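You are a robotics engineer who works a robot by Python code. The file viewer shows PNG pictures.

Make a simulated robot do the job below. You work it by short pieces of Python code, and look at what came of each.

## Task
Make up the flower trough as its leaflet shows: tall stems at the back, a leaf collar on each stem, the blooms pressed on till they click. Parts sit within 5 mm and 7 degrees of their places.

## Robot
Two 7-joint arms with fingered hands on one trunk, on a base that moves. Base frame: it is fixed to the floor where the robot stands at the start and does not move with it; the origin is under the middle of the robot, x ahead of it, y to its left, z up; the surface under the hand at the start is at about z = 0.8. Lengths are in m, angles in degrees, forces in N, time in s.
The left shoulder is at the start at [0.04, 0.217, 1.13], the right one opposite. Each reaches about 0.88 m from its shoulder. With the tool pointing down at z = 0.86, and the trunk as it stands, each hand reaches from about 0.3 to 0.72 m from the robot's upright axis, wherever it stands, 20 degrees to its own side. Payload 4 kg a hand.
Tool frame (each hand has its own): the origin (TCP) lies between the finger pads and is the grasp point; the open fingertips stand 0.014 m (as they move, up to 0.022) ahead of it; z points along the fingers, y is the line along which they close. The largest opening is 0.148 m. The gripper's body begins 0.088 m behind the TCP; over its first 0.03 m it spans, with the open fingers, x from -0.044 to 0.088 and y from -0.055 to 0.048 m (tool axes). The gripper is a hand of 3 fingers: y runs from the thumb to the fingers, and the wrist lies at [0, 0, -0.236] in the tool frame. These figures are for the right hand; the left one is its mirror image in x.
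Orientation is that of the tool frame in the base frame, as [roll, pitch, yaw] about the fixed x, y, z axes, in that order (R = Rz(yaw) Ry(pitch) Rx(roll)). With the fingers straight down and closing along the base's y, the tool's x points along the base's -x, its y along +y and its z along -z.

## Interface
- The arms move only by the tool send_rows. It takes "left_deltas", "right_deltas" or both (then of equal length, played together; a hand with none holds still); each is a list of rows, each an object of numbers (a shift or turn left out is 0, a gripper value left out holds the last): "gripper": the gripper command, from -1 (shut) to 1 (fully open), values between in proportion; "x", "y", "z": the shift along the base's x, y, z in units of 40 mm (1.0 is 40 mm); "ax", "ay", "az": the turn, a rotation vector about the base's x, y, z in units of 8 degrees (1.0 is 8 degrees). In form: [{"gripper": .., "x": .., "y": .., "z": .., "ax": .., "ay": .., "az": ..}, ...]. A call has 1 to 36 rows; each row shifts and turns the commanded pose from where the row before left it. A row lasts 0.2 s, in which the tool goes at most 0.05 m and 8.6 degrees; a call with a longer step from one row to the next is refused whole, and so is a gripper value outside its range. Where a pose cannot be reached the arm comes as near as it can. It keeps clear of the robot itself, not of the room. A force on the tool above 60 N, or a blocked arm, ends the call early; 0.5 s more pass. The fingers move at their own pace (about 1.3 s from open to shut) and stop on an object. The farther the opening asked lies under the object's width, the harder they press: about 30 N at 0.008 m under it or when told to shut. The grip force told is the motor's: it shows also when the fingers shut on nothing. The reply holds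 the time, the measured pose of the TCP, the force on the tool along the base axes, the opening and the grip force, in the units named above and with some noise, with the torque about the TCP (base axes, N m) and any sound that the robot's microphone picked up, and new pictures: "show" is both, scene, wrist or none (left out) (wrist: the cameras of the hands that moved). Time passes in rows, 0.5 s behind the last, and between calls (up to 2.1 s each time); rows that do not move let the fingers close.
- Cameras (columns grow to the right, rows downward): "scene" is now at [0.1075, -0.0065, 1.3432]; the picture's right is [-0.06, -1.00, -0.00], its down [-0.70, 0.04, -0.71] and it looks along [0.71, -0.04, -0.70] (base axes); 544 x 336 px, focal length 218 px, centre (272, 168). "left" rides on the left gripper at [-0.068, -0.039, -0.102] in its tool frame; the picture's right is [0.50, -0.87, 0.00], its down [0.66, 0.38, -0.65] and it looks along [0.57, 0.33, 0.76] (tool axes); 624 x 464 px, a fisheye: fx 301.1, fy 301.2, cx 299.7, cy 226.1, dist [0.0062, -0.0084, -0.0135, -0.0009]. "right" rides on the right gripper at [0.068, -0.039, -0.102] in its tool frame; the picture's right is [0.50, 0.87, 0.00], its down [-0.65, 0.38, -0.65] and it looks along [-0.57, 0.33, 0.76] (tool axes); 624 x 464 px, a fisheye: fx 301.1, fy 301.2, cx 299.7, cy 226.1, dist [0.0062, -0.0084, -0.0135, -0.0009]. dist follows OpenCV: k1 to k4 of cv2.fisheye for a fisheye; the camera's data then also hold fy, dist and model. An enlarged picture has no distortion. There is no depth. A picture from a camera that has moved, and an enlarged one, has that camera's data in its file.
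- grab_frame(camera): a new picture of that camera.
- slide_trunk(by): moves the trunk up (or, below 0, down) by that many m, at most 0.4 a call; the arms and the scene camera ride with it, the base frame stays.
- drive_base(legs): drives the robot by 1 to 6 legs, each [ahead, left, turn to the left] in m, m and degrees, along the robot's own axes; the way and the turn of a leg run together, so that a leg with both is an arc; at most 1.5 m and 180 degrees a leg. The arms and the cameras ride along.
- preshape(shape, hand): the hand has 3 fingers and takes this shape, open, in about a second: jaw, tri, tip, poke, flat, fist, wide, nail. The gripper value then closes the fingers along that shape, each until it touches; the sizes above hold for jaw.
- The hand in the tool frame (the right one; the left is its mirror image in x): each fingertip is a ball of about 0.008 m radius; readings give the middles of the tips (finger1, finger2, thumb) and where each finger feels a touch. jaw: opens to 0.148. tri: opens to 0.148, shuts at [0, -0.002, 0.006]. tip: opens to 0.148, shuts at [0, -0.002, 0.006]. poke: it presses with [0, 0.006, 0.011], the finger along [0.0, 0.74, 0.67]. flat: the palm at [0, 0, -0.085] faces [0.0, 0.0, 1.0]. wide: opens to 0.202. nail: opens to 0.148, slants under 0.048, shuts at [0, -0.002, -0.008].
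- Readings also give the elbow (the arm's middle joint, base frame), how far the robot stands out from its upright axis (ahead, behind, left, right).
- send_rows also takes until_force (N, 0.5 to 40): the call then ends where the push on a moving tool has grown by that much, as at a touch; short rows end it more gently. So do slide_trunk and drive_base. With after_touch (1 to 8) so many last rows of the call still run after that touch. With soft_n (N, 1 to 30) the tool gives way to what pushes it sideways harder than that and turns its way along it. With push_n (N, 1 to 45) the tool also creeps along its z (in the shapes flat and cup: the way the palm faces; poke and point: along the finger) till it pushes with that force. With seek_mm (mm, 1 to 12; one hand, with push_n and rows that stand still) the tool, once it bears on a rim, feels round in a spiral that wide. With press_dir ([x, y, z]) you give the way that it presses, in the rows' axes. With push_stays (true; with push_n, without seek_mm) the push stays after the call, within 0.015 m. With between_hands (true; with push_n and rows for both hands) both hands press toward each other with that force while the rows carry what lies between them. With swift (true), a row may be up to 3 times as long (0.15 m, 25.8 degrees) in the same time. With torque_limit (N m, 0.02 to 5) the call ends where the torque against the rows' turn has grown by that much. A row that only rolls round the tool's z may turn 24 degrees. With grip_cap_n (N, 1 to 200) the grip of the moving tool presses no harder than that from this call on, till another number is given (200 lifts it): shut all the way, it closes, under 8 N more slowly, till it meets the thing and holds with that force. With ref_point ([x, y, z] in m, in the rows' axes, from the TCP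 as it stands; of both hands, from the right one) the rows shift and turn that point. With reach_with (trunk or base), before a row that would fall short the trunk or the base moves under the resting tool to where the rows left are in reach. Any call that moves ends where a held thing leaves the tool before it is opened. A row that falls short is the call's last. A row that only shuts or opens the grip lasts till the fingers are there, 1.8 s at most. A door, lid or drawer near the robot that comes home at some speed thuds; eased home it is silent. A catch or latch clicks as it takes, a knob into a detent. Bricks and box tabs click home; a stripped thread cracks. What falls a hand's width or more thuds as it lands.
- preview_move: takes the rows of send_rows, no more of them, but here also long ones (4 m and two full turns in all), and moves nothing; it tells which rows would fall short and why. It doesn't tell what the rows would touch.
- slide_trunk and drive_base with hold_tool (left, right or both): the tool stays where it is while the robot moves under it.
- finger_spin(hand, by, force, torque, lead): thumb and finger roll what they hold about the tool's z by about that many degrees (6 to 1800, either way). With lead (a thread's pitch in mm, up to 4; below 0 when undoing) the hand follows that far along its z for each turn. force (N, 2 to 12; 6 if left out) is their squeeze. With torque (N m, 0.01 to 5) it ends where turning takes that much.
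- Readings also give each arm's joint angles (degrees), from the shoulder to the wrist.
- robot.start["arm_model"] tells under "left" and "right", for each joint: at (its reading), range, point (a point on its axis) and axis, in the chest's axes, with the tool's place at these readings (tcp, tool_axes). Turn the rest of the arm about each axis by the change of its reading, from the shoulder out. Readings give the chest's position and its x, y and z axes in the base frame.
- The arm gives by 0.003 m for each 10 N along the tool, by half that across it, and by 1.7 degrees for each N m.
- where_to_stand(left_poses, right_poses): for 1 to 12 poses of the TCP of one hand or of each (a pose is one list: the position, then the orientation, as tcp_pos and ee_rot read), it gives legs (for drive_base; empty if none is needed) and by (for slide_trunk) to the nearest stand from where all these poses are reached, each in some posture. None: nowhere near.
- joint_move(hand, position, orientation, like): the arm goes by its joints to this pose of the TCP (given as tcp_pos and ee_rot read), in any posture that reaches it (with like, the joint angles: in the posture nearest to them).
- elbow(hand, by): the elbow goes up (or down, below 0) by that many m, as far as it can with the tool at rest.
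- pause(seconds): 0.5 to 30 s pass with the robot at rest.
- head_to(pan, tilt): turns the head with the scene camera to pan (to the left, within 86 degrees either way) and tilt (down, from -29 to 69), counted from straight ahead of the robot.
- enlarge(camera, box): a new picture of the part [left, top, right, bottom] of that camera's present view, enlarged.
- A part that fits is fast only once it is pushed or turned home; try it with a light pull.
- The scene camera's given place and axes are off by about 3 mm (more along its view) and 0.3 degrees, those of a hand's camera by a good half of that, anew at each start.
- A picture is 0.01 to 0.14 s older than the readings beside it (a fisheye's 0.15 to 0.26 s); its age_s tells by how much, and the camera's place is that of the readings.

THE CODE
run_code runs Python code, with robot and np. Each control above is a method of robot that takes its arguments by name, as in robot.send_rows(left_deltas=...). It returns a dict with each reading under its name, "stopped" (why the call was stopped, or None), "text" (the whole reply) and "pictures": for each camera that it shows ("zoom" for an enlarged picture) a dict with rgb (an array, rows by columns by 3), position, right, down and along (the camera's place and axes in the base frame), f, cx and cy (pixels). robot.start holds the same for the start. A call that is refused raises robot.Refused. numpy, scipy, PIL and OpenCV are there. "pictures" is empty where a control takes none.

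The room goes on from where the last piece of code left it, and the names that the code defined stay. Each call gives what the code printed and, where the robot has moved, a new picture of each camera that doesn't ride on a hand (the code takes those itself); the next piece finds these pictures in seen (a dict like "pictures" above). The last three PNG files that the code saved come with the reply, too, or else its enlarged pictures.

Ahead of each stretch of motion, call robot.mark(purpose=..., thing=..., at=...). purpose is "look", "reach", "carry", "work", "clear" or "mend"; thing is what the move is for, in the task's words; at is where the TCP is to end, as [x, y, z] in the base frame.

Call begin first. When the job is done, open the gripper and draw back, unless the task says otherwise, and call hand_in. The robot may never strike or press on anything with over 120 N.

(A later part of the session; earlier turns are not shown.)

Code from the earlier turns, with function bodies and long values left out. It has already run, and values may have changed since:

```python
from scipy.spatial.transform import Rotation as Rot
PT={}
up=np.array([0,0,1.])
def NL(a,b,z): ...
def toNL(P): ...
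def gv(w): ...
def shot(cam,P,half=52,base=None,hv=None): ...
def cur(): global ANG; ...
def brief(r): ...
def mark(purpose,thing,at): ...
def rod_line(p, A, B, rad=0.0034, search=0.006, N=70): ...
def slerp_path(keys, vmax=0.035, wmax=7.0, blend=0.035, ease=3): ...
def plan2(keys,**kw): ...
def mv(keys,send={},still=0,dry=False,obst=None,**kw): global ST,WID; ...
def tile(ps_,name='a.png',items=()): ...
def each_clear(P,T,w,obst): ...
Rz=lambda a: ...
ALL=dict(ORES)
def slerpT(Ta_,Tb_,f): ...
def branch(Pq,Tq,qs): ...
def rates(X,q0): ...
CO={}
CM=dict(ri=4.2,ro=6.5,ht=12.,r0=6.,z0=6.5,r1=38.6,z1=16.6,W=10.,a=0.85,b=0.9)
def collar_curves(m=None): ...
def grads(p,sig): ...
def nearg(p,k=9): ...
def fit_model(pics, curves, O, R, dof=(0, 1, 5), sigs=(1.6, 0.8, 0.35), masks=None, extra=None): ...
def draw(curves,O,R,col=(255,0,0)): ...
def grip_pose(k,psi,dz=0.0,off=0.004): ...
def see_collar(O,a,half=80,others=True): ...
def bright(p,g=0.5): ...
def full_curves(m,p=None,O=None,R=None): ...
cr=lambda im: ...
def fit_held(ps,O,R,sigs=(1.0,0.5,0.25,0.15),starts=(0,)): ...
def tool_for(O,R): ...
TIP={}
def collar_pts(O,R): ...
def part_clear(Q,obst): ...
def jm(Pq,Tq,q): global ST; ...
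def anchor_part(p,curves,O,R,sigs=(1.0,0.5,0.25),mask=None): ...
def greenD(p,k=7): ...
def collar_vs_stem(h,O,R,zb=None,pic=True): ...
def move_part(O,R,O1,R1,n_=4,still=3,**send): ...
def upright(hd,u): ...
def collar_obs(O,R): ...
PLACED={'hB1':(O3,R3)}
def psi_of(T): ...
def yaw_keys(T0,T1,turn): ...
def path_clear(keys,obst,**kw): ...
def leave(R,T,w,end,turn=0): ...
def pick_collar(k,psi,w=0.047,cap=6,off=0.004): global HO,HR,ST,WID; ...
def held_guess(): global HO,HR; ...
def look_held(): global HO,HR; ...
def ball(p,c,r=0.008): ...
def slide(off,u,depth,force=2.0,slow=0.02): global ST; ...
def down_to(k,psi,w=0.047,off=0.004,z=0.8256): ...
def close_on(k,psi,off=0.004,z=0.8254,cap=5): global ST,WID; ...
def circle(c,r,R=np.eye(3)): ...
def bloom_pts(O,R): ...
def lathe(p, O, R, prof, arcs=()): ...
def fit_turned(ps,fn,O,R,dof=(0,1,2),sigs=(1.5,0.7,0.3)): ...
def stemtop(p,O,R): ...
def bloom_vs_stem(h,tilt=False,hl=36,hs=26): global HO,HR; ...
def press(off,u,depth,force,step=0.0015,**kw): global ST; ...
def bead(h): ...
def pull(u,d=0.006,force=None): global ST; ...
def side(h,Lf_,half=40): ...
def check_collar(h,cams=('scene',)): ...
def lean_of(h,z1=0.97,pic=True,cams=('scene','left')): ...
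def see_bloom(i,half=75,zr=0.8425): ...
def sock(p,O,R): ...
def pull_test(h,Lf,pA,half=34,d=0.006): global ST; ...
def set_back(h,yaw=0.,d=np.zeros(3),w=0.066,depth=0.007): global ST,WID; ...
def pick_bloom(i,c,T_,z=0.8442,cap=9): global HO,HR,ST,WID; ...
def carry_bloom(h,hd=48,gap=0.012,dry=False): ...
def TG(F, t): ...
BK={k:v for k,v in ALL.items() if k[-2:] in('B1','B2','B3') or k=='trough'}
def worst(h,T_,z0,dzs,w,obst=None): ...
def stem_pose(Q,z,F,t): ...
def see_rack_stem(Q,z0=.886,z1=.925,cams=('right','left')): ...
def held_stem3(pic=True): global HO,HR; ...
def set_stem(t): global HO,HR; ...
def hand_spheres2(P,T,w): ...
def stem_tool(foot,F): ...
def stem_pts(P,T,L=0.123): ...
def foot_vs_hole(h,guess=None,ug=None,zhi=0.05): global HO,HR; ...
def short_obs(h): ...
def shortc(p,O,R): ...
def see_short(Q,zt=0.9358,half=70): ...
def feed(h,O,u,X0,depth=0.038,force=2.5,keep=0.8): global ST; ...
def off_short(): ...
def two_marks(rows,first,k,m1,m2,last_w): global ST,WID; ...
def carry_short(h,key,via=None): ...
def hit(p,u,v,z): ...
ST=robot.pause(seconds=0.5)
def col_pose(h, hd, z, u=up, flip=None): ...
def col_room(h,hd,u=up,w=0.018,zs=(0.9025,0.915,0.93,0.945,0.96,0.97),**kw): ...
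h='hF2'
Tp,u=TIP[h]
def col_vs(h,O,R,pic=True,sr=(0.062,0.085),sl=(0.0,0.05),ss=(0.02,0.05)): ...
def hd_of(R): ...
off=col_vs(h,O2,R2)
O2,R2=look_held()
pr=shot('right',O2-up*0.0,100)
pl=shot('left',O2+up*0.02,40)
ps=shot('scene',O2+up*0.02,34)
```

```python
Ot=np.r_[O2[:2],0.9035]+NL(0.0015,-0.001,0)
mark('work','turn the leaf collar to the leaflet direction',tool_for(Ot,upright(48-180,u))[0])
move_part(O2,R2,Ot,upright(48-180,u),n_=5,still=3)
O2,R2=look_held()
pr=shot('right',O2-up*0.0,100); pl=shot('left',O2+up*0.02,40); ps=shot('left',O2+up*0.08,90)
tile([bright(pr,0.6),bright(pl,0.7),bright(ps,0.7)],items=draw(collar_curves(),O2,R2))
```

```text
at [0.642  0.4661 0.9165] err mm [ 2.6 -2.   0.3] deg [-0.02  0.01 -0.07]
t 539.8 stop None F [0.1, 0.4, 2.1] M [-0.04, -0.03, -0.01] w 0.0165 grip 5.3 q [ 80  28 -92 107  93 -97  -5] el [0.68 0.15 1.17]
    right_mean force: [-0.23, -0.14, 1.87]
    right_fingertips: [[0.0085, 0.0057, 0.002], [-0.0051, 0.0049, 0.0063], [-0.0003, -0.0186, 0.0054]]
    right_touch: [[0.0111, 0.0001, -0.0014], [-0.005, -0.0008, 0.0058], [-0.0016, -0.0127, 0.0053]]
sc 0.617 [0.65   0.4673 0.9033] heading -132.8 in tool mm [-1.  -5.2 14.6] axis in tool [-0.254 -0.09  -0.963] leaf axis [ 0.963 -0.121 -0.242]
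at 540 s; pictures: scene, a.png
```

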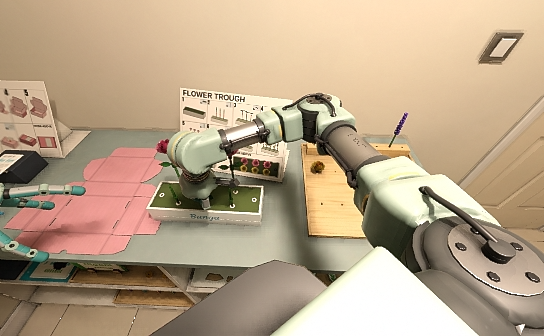

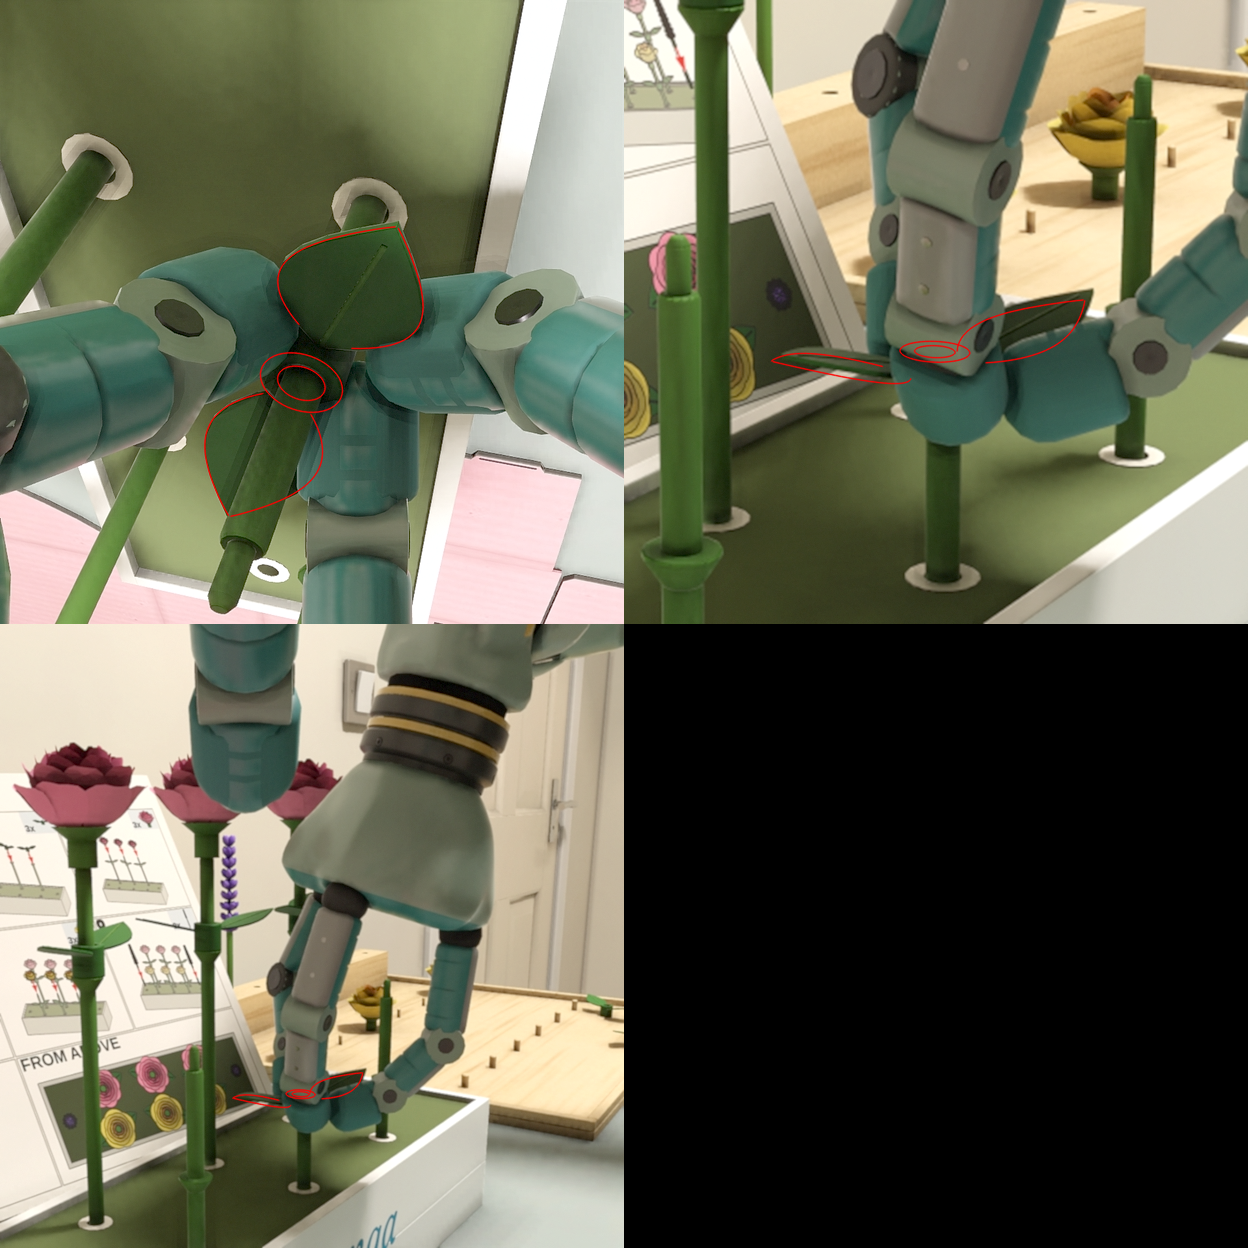

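```python
PLACED['hF2']=(np.r_[O2[:2],0.9030],upright(hd_of(R2),up)); ALL['cF2']=collar_obs(*PLACED['hF2'])
P,T=cur()
def hz(v): v=np.r_[v[:2],0]; return v/np.linalg.norm(v)
def off_collar(R,w,a=0.002,ph=30,rise=0.019,far=0.045):
    P,T=cur(); s=np.cross(up,R[:,0]); s*=np.sign(s@T[:,1]); s=hz(s); x=hz(R[:,0])*np.sign(R[:,0]@T[:,0]); e=x*np.cos(np.radians(ph))+s*np.sin(np.radians(ph))
    return [(P+s*a+up*0.004,T,w),(P+s*a*2+up*rise,T,w),(P+s*a+e*0.022+up*(rise+0.006),T,w),(P+s*a+e*far+up*(rise+0.03),T,w)]
for w in (0.034,0.04,0.046):
    for ph in (30,45):
        WID=w; ks=off_collar(R2,w,ph=ph); print(w,ph,end=' '); X=path_clear(ks,{k:ALL[k] for k in ('cF2','F2','cB2','B2','pB2','pB3','F3','F1')},vmax=0.004,blend=0.008,ease=1)
WID=0.
print(toNL(ALL['tray'][0]).min(0) if False else np.array([toNL(q) for q in ALL['tray'][0]]).min(0),np.array([toNL(q) for q in ALL['tray'][0]]).max(0),ALL['tray'][1],len(ALL['tray'][0]))
print(np.array([toNL(q) for q in ALL['end'][0]]).min(0),np.array([toNL(q) for q in ALL['end'][0]]).max(0))
```

```text
0.034 30 19 rows {'cF2': (-3.6, 0), 'F2': (2.9, 5), 'cB2': (5.1, 4), 'B2': (20.2, 0), 'pB2': (20.4, 3), 'pB3': (34.6, 4), 'F3': (27.5, 17), 'F1': (31.7, 0)}
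0.034 45 19 rows {'cF2': (-3.6, 0), 'F2': (1.6, 6), 'cB2': (5.2, 4), 'B2': (20.2, 0), 'pB2': (20.4, 3), 'pB3': (34.7, 4), 'F3': (36.5, 16), 'F1': (31.7, 0)}
0.04 30 19 rows {'cF2': (-2.2, 0), 'F2': (5.7, 5), 'cB2': (4.0, 4), 'B2': (18.8, 0), 'pB2': (20.4, 3), 'pB3': (34.6, 4), 'F3': (25.8, 18), 'F1': (30.4, 0)}
0.04 45 19 rows {'cF2': (-2.2, 0), 'F2': (3.9, 7), 'cB2': (4.0, 5), 'B2': (18.8, 0), 'pB2': (20.4, 3), 'pB3': (34.7, 4), 'F3': (34.8, 16), 'F1': (30.4, 0)}
0.046 30 19 rows {'cF2': (-0.5, 0), 'F2': (8.4, 6), 'cB2': (2.8, 5), 'B2': (17.7, 0), 'pB2': (20.4, 3), 'pB3': (34.6, 4), 'F3': (24.4, 18), 'F1': (29.3, 0)}
0.046 45 19 rows {'cF2': (-0.5, 0), 'F2': (6.5, 7), 'cB2': (2.9, 5), 'B2': (17.7, 0), 'pB2': (20.4, 3), 'pB3': (34.7, 4), 'F3': (33.2, 16), 'F1': (29.3, 0)}
[0.59 0.13 0.81] [1.   0.14 0.82] 0.0 747
[0.618 0.293 0.802] [0.73  0.295 0.872]
at 540 s; pictures: none, as the robot has not moved
```

```python
def open_collar(R,O,w=0.04,yaw=4.0,a=0.003):
    global ST,WID
    P,T=cur(); s=np.cross(up,R[:,0]); s=hz(s*np.sign(s@T[:,1])); d=s*a/2/.04
    rows=[dict(gripper=gv(0.021),az=yaw/16),dict(gripper=gv((w+0.021)/2),x=float(d[0]),y=float(d[1]),az=yaw/16),dict(gripper=gv(w),x=float(d[0]),y=float(d[1])),{},{}]
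    ST=robot.send_rows(right_deltas=rows); WID=w; brief(ST)
def look_placed(h,pic=True):
    O,R=PLACED[h]; p0=shot('right',O+up*0.006,90); O2,R2=fit_held([p0],O,R,sigs=(2,1,.5,.25,.15),starts=(0,-0.003,0.003))
    if pic: tile([bright(p0,0.6),bright(shot('left',O+up*0.015,40),0.7)],items=draw(collar_curves(),O2,R2))
    return O2,R2
mark('clear','leaf collar on the middle short stem',P+up*0.02)
open_collar(R2,O2)
O2,R2=look_placed('hF2')
```

```text
t 541.2 stop None F [-0.8, -0.5, 0.2] M [-0.02, 0.01, 0.02] w 0.0402 grip 0.1 q [ 80  28 -92 107  93 -97  -9] el [0.68 0.15 1.17]
    right_mean force: [-0.05, -0.26, -0.19]
    right_fingertips: [[0.0226, 0.0129, 0.006], [-0.0239, 0.0138, 0.0052], [-0.0011, -0.0278, 0.0055]]
sc 0.774 [0.6476 0.4688 0.9022] heading -130.3 in tool mm [-0.5 -6.9 14. ] axis in tool [-0.242 -0.116 -0.963] leaf axis [ 0.968 -0.097 -0.231]
at 541 s; pictures: scene, a.png
```

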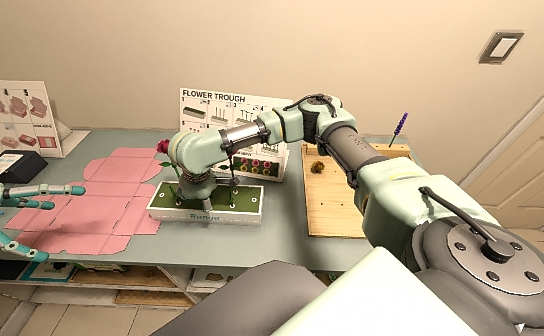

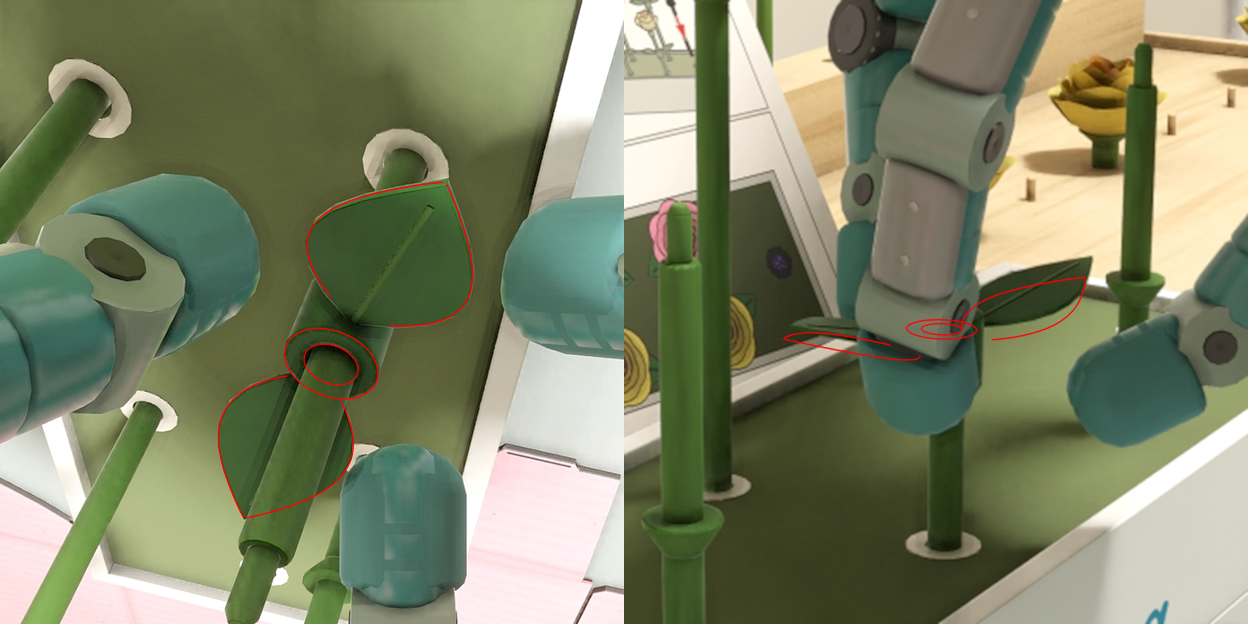

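```python
PLACED['hF2']=(O2+up*0.001,R2); ALL['cF2']=collar_obs(*PLACED['hF2']); ALL['F2']=(np.array([O2+up*s for s in np.linspace(-0.034,0.054,30)]),0.0035)
P,T=cur(); ks=off_collar(R2,0.04,a=0.0005,ph=32)
Pg,Tg=grip_pose('c6',24,0,0.006); Pg[2]=0.8254
keys=ks+[(NL(.60,.40,1.0),slerpT(T,Tg,.08),0.04),(NL(.64,.26,1.0),slerpT(T,Tg,.25),0.04),(NL(.71,.10,.97),slerpT(T,Tg,.55),0.04),(NL(.69,-.19,.91),Tg,0.04),(Pg+up*0.045,Tg,0.04),(Pg+up*0.03,Tg,0.04)]
X=path_clear(keys[:4],{k:ALL[k] for k in ('cF2','F2','cB2','B2','pB2','pB3','F3','F1')},vmax=0.004,blend=0.008,ease=1)
Xa,ra=plan2(keys[:3],vmax=0.012,blend=0.008,ease=1); print(len(ra),[(toNL(x[0]-P)*1e3).round().tolist() for x in Xa])
X=path_clear(keys,ALL,vmax=0.04,blend=0.02,ease=5); print([(toNL(x[0]-P)*1e3).round().tolist() for x in X[:8]])
```

```text
19 rows {'cF2': (0.4, 0), 'F2': (6.1, 6), 'cB2': (2.7, 4), 'B2': (18.4, 0), 'pB2': (19.9, 4), 'pB3': (34.9, 5), 'F3': (28.6, 18), 'F1': (32.1, 0)}
4 [[0.0, 0.0, 0.0], [-1.0, 0.0, 10.0], [-3.0, -1.0, 19.0], [-10.0, -7.0, 22.0], [-18.0, -14.0, 25.0]]
25 rows {'B2': (18.4, 0), 'trough': (20.1, 0), 'floor': (30.5, 25), 'cB2': (6.6, 1), 'pegs': (20.3, 25), 'cB3': (14.6, 2), 'pB2': (21.6, 1), 'pB3': (29.7, 5), 'F1': (32.1, 0), 'F2': (6.4, 2), 'F3': (25.4, 4), 'c6': (18.6, 25), 'cF2': (0.4, 0)}
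[[0.0, 0.0, 0.0], [-1.0, -0.0, 8.0], [-8.0, -5.0, 21.0], [-23.0, -18.0, 33.0], [-36.0, -36.0, 56.0], [-37.0, -66.0, 81.0], [-28.0, -105.0, 85.0], [-17.0, -143.0, 85.0]]
at 541 s; pictures: none, as the robot has not moved
```

```python
def rows_of(X):
    rows=[]
    for a,b in zip(X,X[1:]):
        d=(b[0]-a[0])/0.04; w=np.degrees(Rot.from_matrix(b[1]@a[1].T).as_rotvec())/8
        rows.append(dict(x=float(d[0]),y=float(d[1]),z=float(d[2]),ax=float(w[0]),ay=float(w[1]),az=float(w[2]),gripper=gv(b[2])))
    return rows
def legs(kA,kB,m1,m2,va=0.011,dry=False,**kw):
    global ST,WID
    P,T=cur(); XA=slerp_path([(P,T,WID)]+kA,vmax=va,blend=0.008,ease=1); XB=slerp_path([XA[-1]]+kB,**kw); rA,rB=rows_of(XA),rows_of(XB)
    out={}
    for i,x in enumerate(XA+XB[1:]):
        for k,v in each_clear(x[0],x[1],x[2],ALL).items():
            if k not in out or v<out[k][0]: out[k]=(v,i)
    print(len(rA),len(rB),{k:v for k,v in out.items() if v[0]<25}); Q,rt,e=rates(XA+XB[1:],ST['right_joint angles']); print(Q[-1].round(),'q4max',Q[:,3].max().round(),rt.round(),round(e,4))
    pv=robot.preview_move(right_deltas=(rA+rB)[:36])['text']; print(pv[:200])
    if dry: return
    assert pv.startswith('every row')
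    mark(m1[0],m1[1],XA[-1][0]); ST=robot.send_rows(right_deltas=rA); assert ST['stopped'] is None,ST['stopped']
    mark(m2[0],m2[1],XB[-1][0]); ST=robot.send_rows(right_deltas=rB+[{},{}]); WID=XB[-1][2]; brief(ST); print('at',toNL(cur()[0]))
legs(keys[:3],keys[3:],('clear','leaf collar on the middle short stem'),('reach','next leaf collar'),vmax=0.04,blend=0.03,ease=3)
CO['c6']=see_collar(*CO['c6'],others=False)
pc,Oc,Rc=check_collar('hF2')
pr=shot('right',CO['c6'][0]+up*0.012,80); pr2=shot('right',CO['c4'][0]+up*0.012,70)
tile([pr,pr2,pc],items=draw(collar_curves(),CO['c6'][0],Rz(CO['c6'][1]))+draw(collar_curves(),Oc,Rc))
```

```text
4 22 {'B2': (18.4, 0), 'trough': (20.1, 0), 'cB2': (3.5, 2), 'pegs': (20.3, 26), 'cB3': (14.2, 3), 'pB2': (20.5, 1), 'F2': (6.4, 2), 'F3': (24.9, 6), 'c6': (18.6, 26), 'cF2': (0.4, 0)}
[  95.  116. -117.   93.  109.  -79.   -9.] q4max 136.0 [5. 7. 5. 6. 5. 4. 8.] 0.0002
every row is in reach
right fingertips at the last pose, as now bent (base frame): [[0.542, -0.444, 0.85], [0.562, -0.487, 0.851], [0.514, -0.482, 0.85]]
t 548.8 stop None F [0.7, -0.1, 0.1] M [0.02, 0.03, -0.01] w 0.0402 grip 0.0 q [  94  117 -117   94  108  -78   -9] el [ 0.42 -0.28  1.21]
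    right_mean force: [-0.17, -0.2, 0.01]
    right_fingertips: [[0.0237, 0.0145, 0.0058], [-0.025, 0.0152, 0.006], [-0.0011, -0.0278, 0.0055]]
at [ 0.6746 -0.2465  0.8575]
collar [ 0.6694 -0.246   0.81  ] 114.5 sc 1.07 in tool mm [ 4.1 -3.3 47.5] yaw in tool 0.2
hF2 collar [0.6489 0.4665 0.9031] heading 50.3 sc 0.89
at 549 s; pictures: scene, a.png
```

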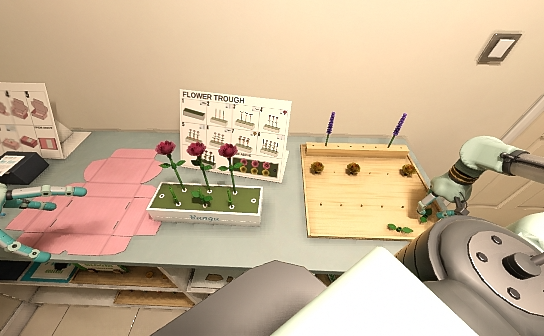

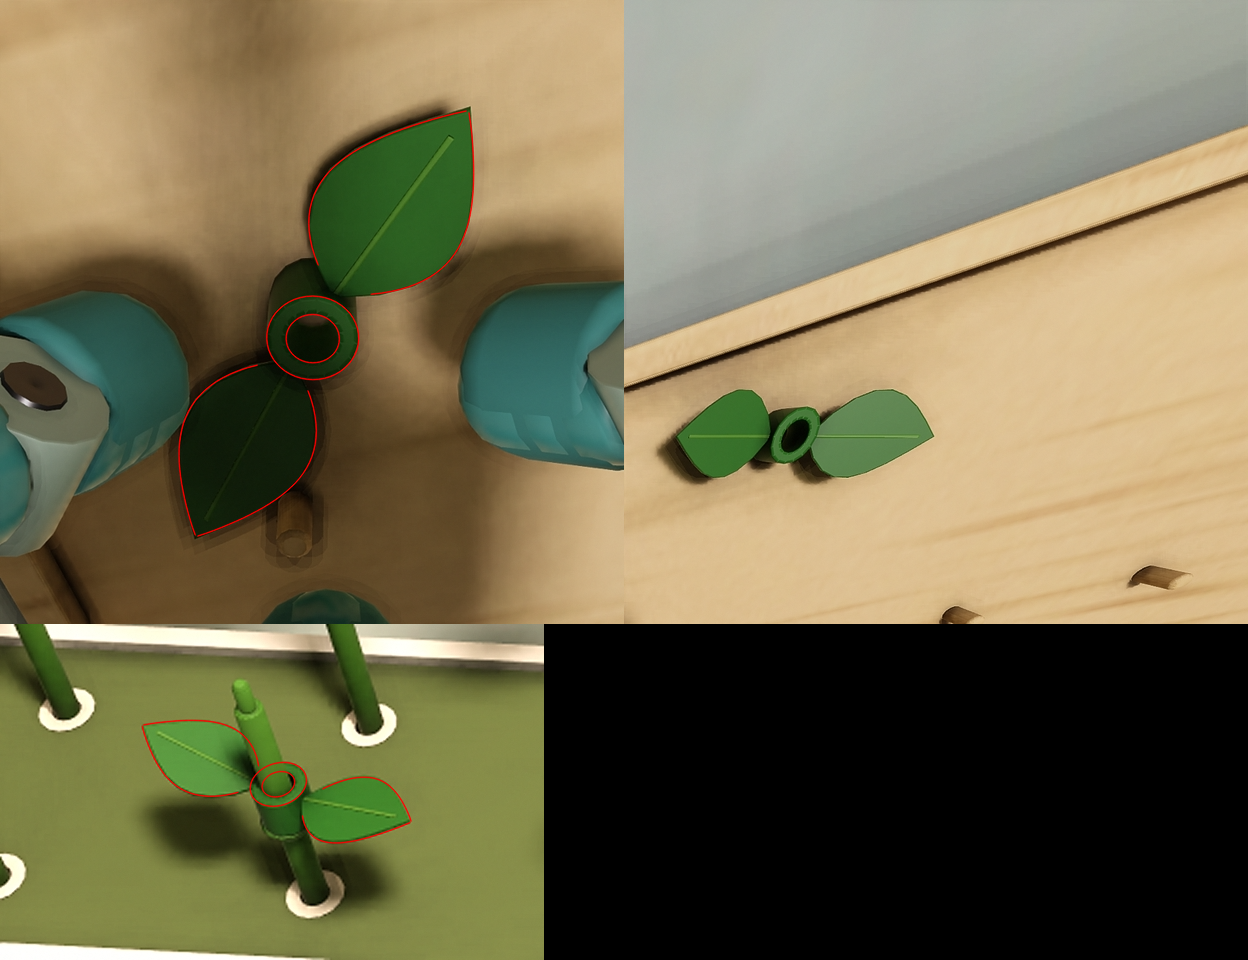

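```python
PLACED['hF2']=(Oc,Rc); ALL['cF2']=collar_obs(Oc,Rc)
print('peg top',toNL(hit(pr,292,544,.8195)),toNL(hit(pr,292,544,.818)),'base',toNL(hit(pr,293,500,.81)))
print('peg4 base',toNL(hit(pr2,1143-624,576,.81)),'top',[toNL(hit(pr2,1181-624,580,z)) for z in (.818,.82)])
O4,R4,sc=fit_model([pr2],collar_curves(),CO['c4'][0],Rz(CO['c4'][1]),dof=(0,1,5),masks=[nearg(pr2)],sigs=(5,2.5,1.2,0.6,0.3)); print('c4',toNL(O4),hd_of(R4),sc)
for uv in ((100,354),(300,285),(600,184)):
    print('rim foot',toNL(hit(pr2,*uv,.81)))
for uv in ((100,345),(300,276),(600,174),(100,313),(300,243),(600,136)):
    print('rim top',[toNL(hit(pr2,*uv,z)).round(4) for z in (.816,.82)])
print(toNL(pr2['position']))
pl=shot('left',NL(.62,-.15,.815),14); tile([pl,pr2],items=draw(collar_curves(),O4,R4)+[([NL(.593,-.3,z),NL(.593,0,z)],c) for z,c in ((.81,(0,0,255)),(.82,(255,0,255)))])
```

```text
peg top [ 0.7081 -0.2598  0.8195] [ 0.7092 -0.2601  0.818 ] base [ 0.7056 -0.2591  0.81  ]
peg4 base [0.7085 0.0226 0.81  ] top [array([0.7085, 0.0262, 0.818 ]), array([0.707 , 0.0227, 0.82  ])]
c4 [ 0.6193 -0.1421  0.81  ] 54.799610304097 1.396712716892281
rim foot [ 0.5949 -0.1611  0.81  ]
rim foot [ 0.5948 -0.1085  0.81  ]
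rim foot [ 0.5951 -0.0436  0.81  ]
rim top [array([ 0.5932, -0.1639,  0.816 ]), array([ 0.5933, -0.1656,  0.82  ])]
rim top [array([ 0.5932, -0.1139,  0.816 ]), array([ 0.5933, -0.117 ,  0.82  ])]
rim top [array([ 0.5935, -0.0522,  0.816 ]), array([ 0.5936, -0.057 ,  0.82  ])]
rim top [array([ 0.5868, -0.1647,  0.816 ]), array([ 0.5871, -0.1664,  0.82  ])]
rim top [array([ 0.5871, -0.1166,  0.816 ]), array([ 0.5874, -0.1196,  0.82  ])]
rim top [array([ 0.5873, -0.0573,  0.816 ]), array([ 0.5875, -0.0619,  0.82  ])]
[ 0.5977 -0.2264  0.9628]
at 549 s; pictures: a.png
```

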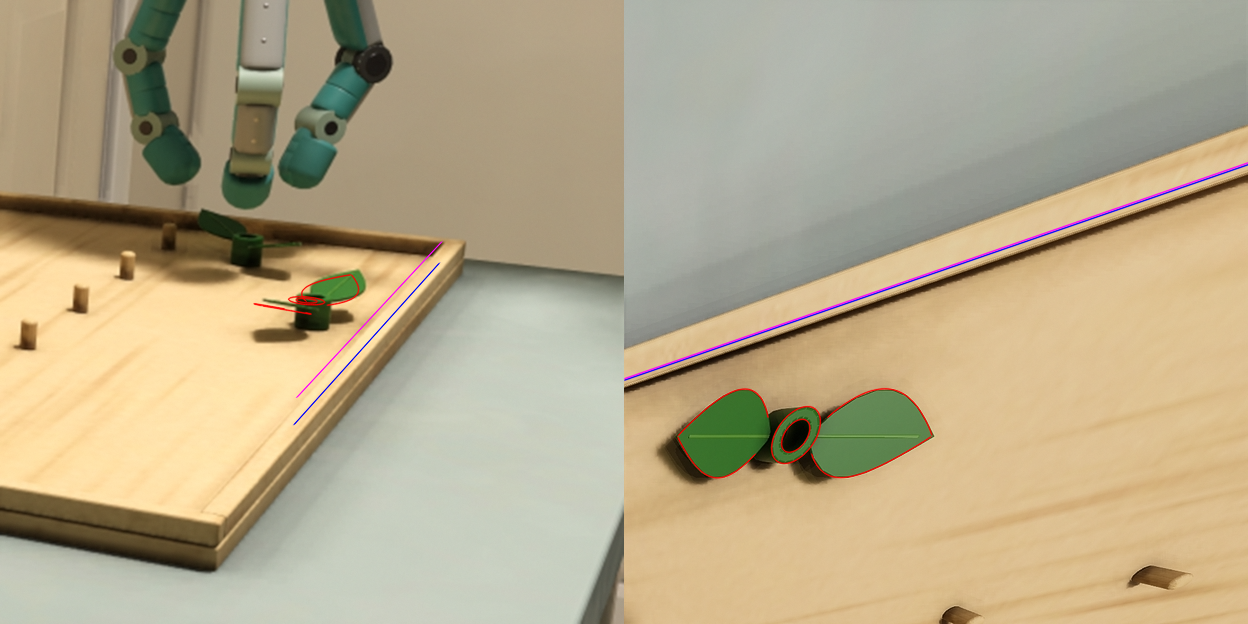

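```python
CO['c4']=(O4,hd_of(R4)); ALL['c4']=collar_obs(O4,R4)
ALL['pegs']=(np.array([NL(.7072,.0226+0.0705-0.0705*i,z) for i in range(6) for z in (.812,.815,.818)]),0.0027)
Pg,Tg=grip_pose('c6',24,0,0.0065); Pg[2]=0.8248
mark('reach','next leaf collar',Pg)
mv([(Pg+up*0.02,Tg,0.037),(Pg+up*0.011,Tg,0.037)],vmax=0.015,blend=0.01,ease=2,still=2)
CO['c6']=see_collar(*CO['c6'],others=False)
```

```text
rows 5 at [ 0.6734 -0.2412  0.836 ] err mm [-0.5  0.2  0.2]
t 549.9 stop None F [-0.4, -1.2, 0.4] M [0.0, -0.02, 0.01] w 0.0377 grip 0.0 q [  96  116 -123   93  106  -75   -9] el [ 0.42 -0.28  1.2 ]
    right_mean force: [-0.15, 0.18, 0.14]
    right_fingertips: [[0.0231, 0.0131, 0.0065], [-0.0233, 0.0136, 0.0062], [-0.0005, -0.0263, 0.0063]]
collar [ 0.67   -0.2465  0.81  ] 114.6 sc 1.05 in tool mm [-1.3 -6.2 26. ] yaw in tool -0.5
at 550 s; pictures: scene, a.png
```

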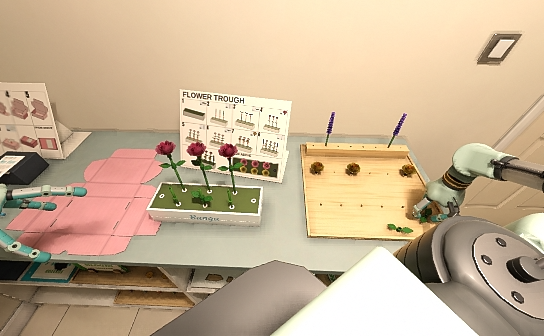

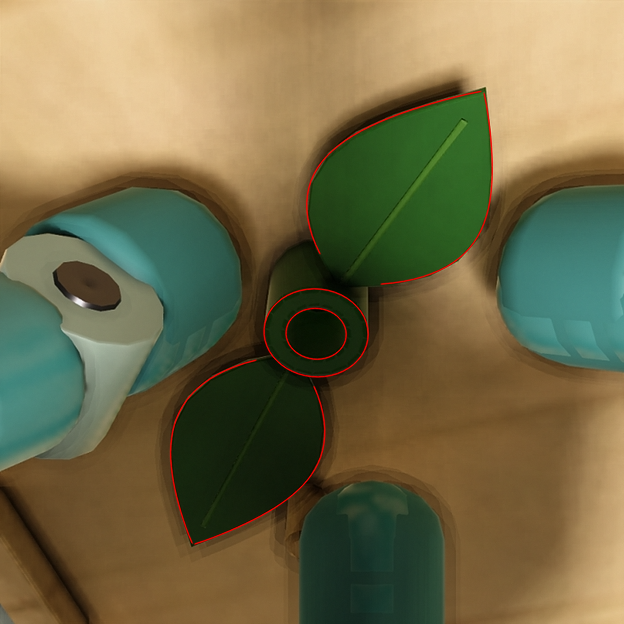

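```python
def down_close(k,psi,off=0.0065,back=0.002,z=0.8246,cap=5):
    global ST,WID
    Pg,Tg=grip_pose(k,psi,0.0,off); Pg[2]=z; P,T=cur(); d=Pg-P; print('step',(toNL(d)*1e3).round(1))
    rows=[dict(x=float(d[0]/.04),y=float(d[1]/.04),z=float(d[2]*.3/.04))]+[dict(z=float(d[2]*f/.04)) for f in (.3,.2,.1,.1)]+[{}]
    ST=robot.send_rows(right_deltas=rows,until_force=2.5); P,T=cur(); print(ST['stopped'],ST['right_ft_force'],toNL(P),'collar in tool',(T.T@(CO[k][0]-P)*1e3).round(1))
    return P,T
def close_now(back=0.002,cap=5):
    global ST,WID
    P,T=cur(); b=-T[:,1]*back/.04
    ST=robot.send_rows(right_deltas=[dict(gripper=-1.0,x=float(b[0]),y=float(b[1]))]+[dict()]*6,grip_cap_n=cap); WID=0.; brief(ST); print(toNL(cur()[0]))
P,T=down_close('c6',24)
if P[2]<0.8262:
    close_now()
    P,T=cur(); p0=shot('right',CO['c6'][0]+up*0.012,80)
    O2,R2=fit_held([p0],CO['c6'][0],Rz(CO['c6'][1]),sigs=(2,1,.5,.25,.15),starts=(0,-0.003,0.003))
    tile([bright(p0),shot('left',CO['c6'][0]+up*0.012,12)],items=draw(collar_curves(),O2,R2))
```

```text
step [  1.1  -0.7 -11.4]
None [0.5, 0.3, 0.6] [ 0.6731 -0.2418  0.8241] collar in tool [-1.1 -5.6 14. ]
t 552.9 stop None F [-0.3, 0.1, 0.6] M [0.01, -0.02, 0.02] w 0.0111 grip 4.9 q [  97  115 -125   92  106  -72  -10] el [ 0.42 -0.28  1.2 ]
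    right_mean force: [-0.18, 0.28, 0.0]
    right_fingertips: [[0.0096, 0.0062, 0.0061], [-0.0096, 0.0055, 0.0059], [0.0003, -0.0141, 0.0056]]
    right_touch: [[0.0069, 0.0025, 0.008], [-0.0052, 0.0019, 0.0059], [-0.0003, -0.0088, 0.0039]]
[ 0.6718 -0.244   0.8244]
sc 0.565 [ 0.6721 -0.2448  0.8122] heading 109.7 in tool mm [-0.7 -0.4 12.2] axis in tool [-0.601  0.129 -0.788] leaf axis [ 0.798  0.062 -0.599]
at 553 s; pictures: scene, a.png
```

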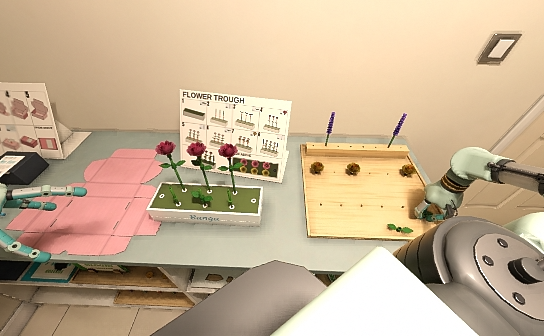

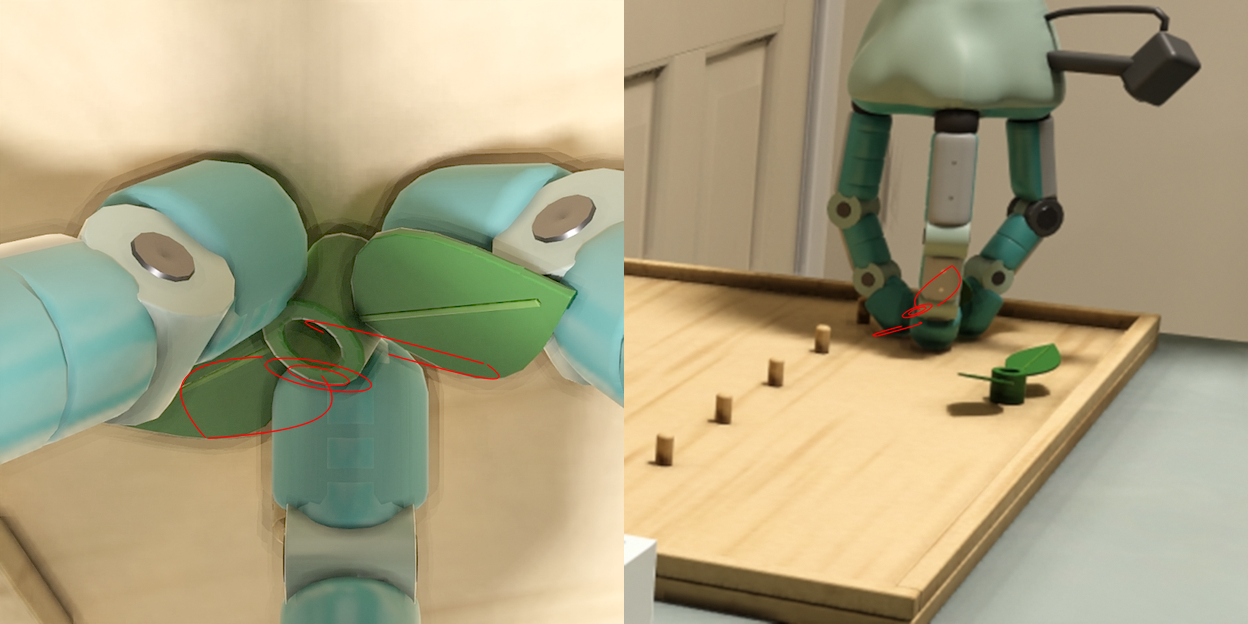

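```python
def wide_fit(p0,c0,yaws=(10,25,40),tilts=((0,0),(-20,0),(-15,-15),(0,-20),(-25,-10))):
    P,T=cur(); best=[]; piv=np.array([0,0,.009]); cs=[c-piv for c in collar_curves()]; m=[nearg(p0,7)]
    for ya in yaws:
        for tx,ty in tilts:
            a=np.array([np.sin(np.radians(tx)),np.sin(np.radians(ty)),0]); a[2]=-np.sqrt(1-a@a); x=np.array([np.cos(np.radians(ya)),np.sin(np.radians(ya)),0]); x-=a*(a@x); x/=np.linalg.norm(x)
            c2,R2,sc=fit_model([p0],cs,P+T@c0,T@np.c_[x,np.cross(a,x),a],dof=(0,1,2,3,4,5),masks=m,sigs=(1.6,0.8,0.4)); best.append((sc,c2-R2@piv,R2))
    best.sort(key=lambda b:-b[0]); print([round(b[0],2) for b in best[:6]])
    return fit_held([p0],best[0][1],best[0][2],starts=(0,-0.003,0.003))
O2,R2=wide_fit(p0,np.array([-0.002,-0.002,0.003]))
tile([bright(p0),shot('left',CO['c6'][0]+up*0.012,8)],items=draw(collar_curves(),O2,R2))
```

```text
[np.float64(0.9), np.float64(0.9), np.float64(0.9), np.float64(0.9), np.float64(0.9), np.float64(0.9)]
sc 0.758 [ 0.6715 -0.2424  0.8131] heading 93.0 in tool mm [ 1.3  0.9 11.3] axis in tool [-0.323 -0.307 -0.895] leaf axis [ 0.847  0.328 -0.418]
at 553 s; pictures: a.png
```

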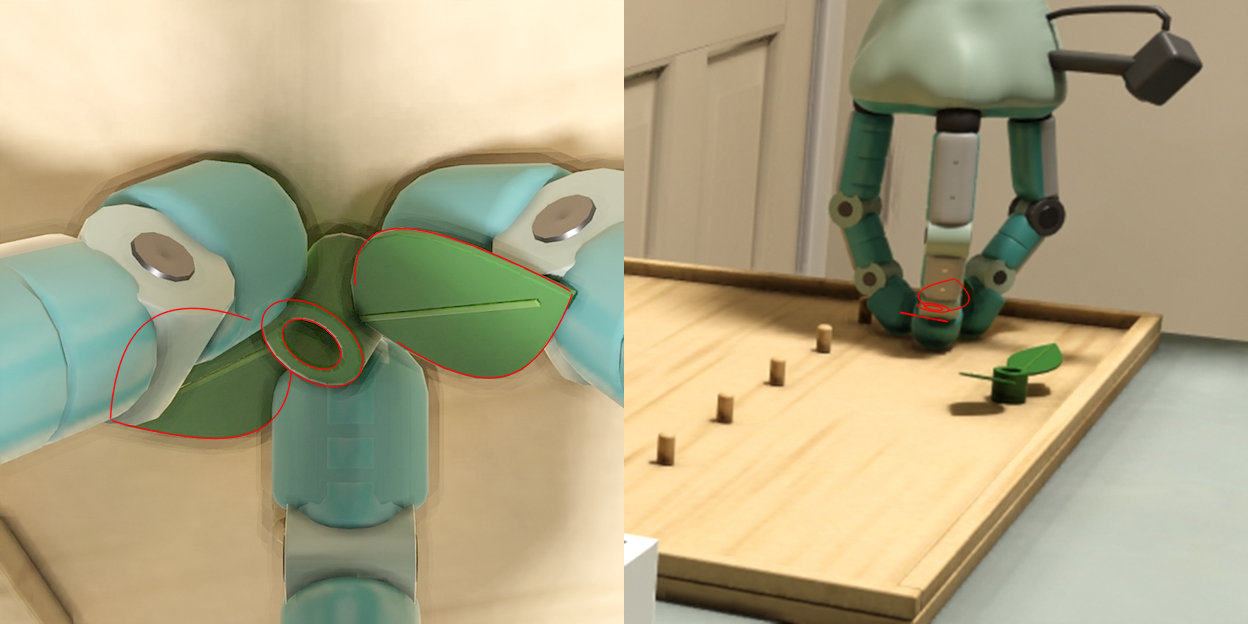

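```python
HO=T.T@(O2-P); HR=T.T@R2
BK['cF2']=ALL['cF2']; BK['F2']=ALL['F2']
for hh in ('hF3','hF1'):
    for fl in (0,1):
        for hd in (128,108,88,68,48,28,8):
            col_room(hh,hd,TIP[hh][1],w=0.012,flip=fl)
```

```text
hF3 128 psi 58 wrist lean (n,l) [-16.  19.] [(18, 'cB2'), (13, 'cB3'), (5, 'cB3'), (1, 'cB3'), (7, 'cB3'), (7, 'cB3')]
hF3 108 psi 38 wrist lean (n,l) [-9. 23.] [(4, 'cF2'), (-1, 'cB3'), (-7, 'cB3'), (-8, 'cB3'), (1, 'cB3'), (4, 'cB3')]
hF3 88 psi 18 wrist lean (n,l) [ 0. 25.] [(-6, 'cB3'), (-9, 'cB3'), (-7, 'cB3'), (-7, 'cB3'), (-5, 'pB2'), (-6, 'pB3')]
hF3 68 psi -2 wrist lean (n,l) [ 9. 23.] [(-27, 'pB2'), (-20, 'pB2'), (-19, 'pB2'), (-14, 'pB3'), (-13, 'pB2'), (-11, 'pB2')]
hF3 48 psi -22 wrist lean (n,l) [17. 18.] [(-30, 'pB2'), (-22, 'pB2'), (-22, 'pB2'), (-16, 'pB3'), (-17, 'pB2'), (-16, 'pB2')]
hF3 28 psi -41 wrist lean (n,l) [22. 11.] [(-24, 'pB3'), (-31, 'pB3'), (-30, 'pB3'), (-32, 'pB3'), (-22, 'pB3'), (-14, 'pB3')]
hF3 8 psi -62 wrist lean (n,l) [25.  3.] [(-33, 'pB3'), (-33, 'pB3'), (-33, 'pB3'), (-28, 'pB3'), (-30, 'pB3'), (-20, 'pB3')]
hF3 128 psi -122 wrist lean (n,l) [ 16. -21.] [(-9, 'cB3'), (-13, 'pB3'), (-14, 'pB3'), (-15, 'pB3'), (-12, 'pB3'), (-7, 'pB3')]
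hF3 108 psi -142 wrist lean (n,l) [  8. -25.] [(2, 'cB3'), (-4, 'pB3'), (-11, 'pB3'), (-13, 'pB3'), (-10, 'pB3'), (-10, 'pB3')]
hF3 88 psi -162 wrist lean (n,l) [ -1. -26.] [(7, 'cB3'), (3, 'cB3'), (-3, 'cB3'), (-1, 'pB3'), (-5, 'pB3'), (-8, 'pB3')]
hF3 68 psi 178 wrist lean (n,l) [-10. -25.] [(8, 'B3'), (5, 'cB3'), (5, 'cB3'), (8, 'B3'), (3, 'pB3'), (-2, 'pB3')]
hF3 48 psi 158 wrist lean (n,l) [-17. -20.] [(15, 'B3'), (13, 'cB3'), (11, 'cB3'), (16, 'B3'), (12, 'pB3'), (6, 'pB3')]
hF3 28 psi 138 wrist lean (n,l) [-23. -13.] [(16, 'cF2'), (21, 'cB3'), (19, 'cB3'), (23, 'cB3'), (20, 'cB3'), (15, 'pB3')]
hF3 8 psi 118 wrist lean (n,l) [-26.  -5.] [(12, 'cF2'), (18, 'cF2'), (30, 'cF2'), (29, 'cB3'), (28, 'cB3'), (24, 'pB3')]
hF1 128 psi 58 wrist lean (n,l) [-16.  19.] [(19, 'cB1'), (13, 'cB1'), (5, 'cB1'), (1, 'cB1'), (6, 'cB1'), (7, 'cB1')]
hF1 108 psi 38 wrist lean (n,l) [-8. 24.] [(6, 'cB1'), (-1, 'cB1'), (-8, 'cB1'), (-8, 'cB1'), (0, 'cB1'), (4, 'cB1')]
hF1 88 psi 18 wrist lean (n,l) [ 0. 25.] [(-6, 'cB1'), (-8, 'cB1'), (-7, 'cB1'), (-8, 'cB1'), (-1, 'B1'), (-5, 'pB1')]
hF1 68 psi -2 wrist lean (n,l) [ 9. 23.] [(-7, 'cB1'), (-11, 'cB1'), (-9, 'pB1'), (-14, 'pB1'), (-12, 'pB1'), (-8, 'pB1')]
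hF1 48 psi -22 wrist lean (n,l) [17. 19.] [(-15, 'cB1'), (-13, 'pB1'), (-14, 'pB1'), (-17, 'pB1'), (-15, 'pB1'), (-12, 'pB1')]
hF1 28 psi -42 wrist lean (n,l) [22. 12.] [(-25, 'pB1'), (-30, 'pB1'), (-31, 'pB1'), (-33, 'pB1'), (-23, 'pB1'), (-15, 'pB1')]
hF1 8 psi -62 wrist lean (n,l) [25.  3.] [(-32, 'pB1'), (-32, 'pB1'), (-32, 'pB1'), (-29, 'pB1'), (-31, 'pB1'), (-21, 'pB1')]
hF1 128 psi -122 wrist lean (n,l) [ 16. -20.] [(-34, 'pB2'), (-25, 'pB2'), (-25, 'pB2'), (-16, 'pB2'), (-17, 'pB2'), (-15, 'pB2')]
hF1 108 psi -142 wrist lean (n,l) [  8. -25.] [(-27, 'pB2'), (-21, 'pB2'), (-21, 'pB2'), (-14, 'pB2'), (-19, 'pB2'), (-17, 'pB2')]
hF1 88 psi -162 wrist lean (n,l) [ -1. -26.] [(-7, 'cF2'), (-3, 'pB2'), (-4, 'pB2'), (-10, 'pB2'), (-14, 'pB2'), (-10, 'pB2')]
hF1 68 psi 178 wrist lean (n,l) [-10. -24.] [(-8, 'B2'), (-8, 'B2'), (-9, 'pB2'), (-14, 'pB2'), (-8, 'pB2'), (-16, 'pB2')]
hF1 48 psi 158 wrist lean (n,l) [-17. -20.] [(7, 'cB2'), (12, 'cB1'), (9, 'cB1'), (9, 'pB2'), (5, 'pB2'), (6, 'pB1')]
hF1 28 psi 138 wrist lean (n,l) [-23. -13.] [(21, 'trough'), (20, 'cB1'), (17, 'cB1'), (21, 'cB1'), (21, 'cB1'), (16, 'pB1')]
hF1 8 psi 118 wrist lean (n,l) [-25.  -4.] [(20, 'cF2'), (25, 'cF2'), (28, 'cB1'), (28, 'cB1'), (26, 'cB1'), (25, 'pB1')]
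at 553 s; pictures: none, as the robot has not moved
```

```python
h='hF3'; Tp,u=TIP[h]; del ALL['c6']
for hd in (38,88):
    for z in (0.965,0.9035):
        P1,T1=col_pose(h,hd,z,u,flip=1); q,e=branch(P1,T1,[85,35,-95,120,95,-95,-30]); print(hd,z,q.round(),round(e,4))
P,T=cur()
mark('carry','leaf collar onto the right short stem',P+up*0.04)
mv([(P+up*0.04,T)],vmax=0.012,ease=2,still=2)
O2,R2=look_held(); P,T=cur()
p0=shot('right',O2+R2[:,2]*0.004,80)
tile([bright(p0),shot('left',O2,10)],items=draw(collar_curves(),O2,R2))
```

```text
38 0.965 [  88.   42.  -97.  130.   86. -100.  -14.] 0.0002
38 0.9035 [ 78.  42. -98. 127.  75. -97. -15.] 0.0
88 0.965 [ 78.  53. -83. 122.  96. -76. -95.] 0.0
88 0.9035 [ 71.  52. -86. 119.  86. -69. -98.] 0.0
rows 7 at [ 0.6729 -0.2431  0.8643] err mm [ 1.1  0.9 -0.1]
t 554.4 stop None F [0.3, -0.3, -0.5] M [0.01, 0.0, 0.01] w 0.0111 grip 4.9 q [  94  117 -116   95  109  -80   -7] el [ 0.41 -0.28  1.21]
    right_mean force: [-0.74, -0.42, 0.13]
    right_fingertips: [[0.0096, 0.0059, 0.0049], [-0.0096, 0.0055, 0.0059], [0.0003, -0.0141, 0.0056]]
    right_touch: [[0.0072, 0.0024, 0.0079], [-0.0058, 0.0018, 0.0059], [-0.0008, -0.0088, 0.004]]
sc 0.763 [ 0.6723 -0.2418  0.8539] heading 93.2 in tool mm [ 1.4  0.5 10.5] axis in tool [-0.326 -0.277 -0.904] leaf axis [ 0.852  0.327 -0.408]
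at 554 s; pictures: scene, a.png
```

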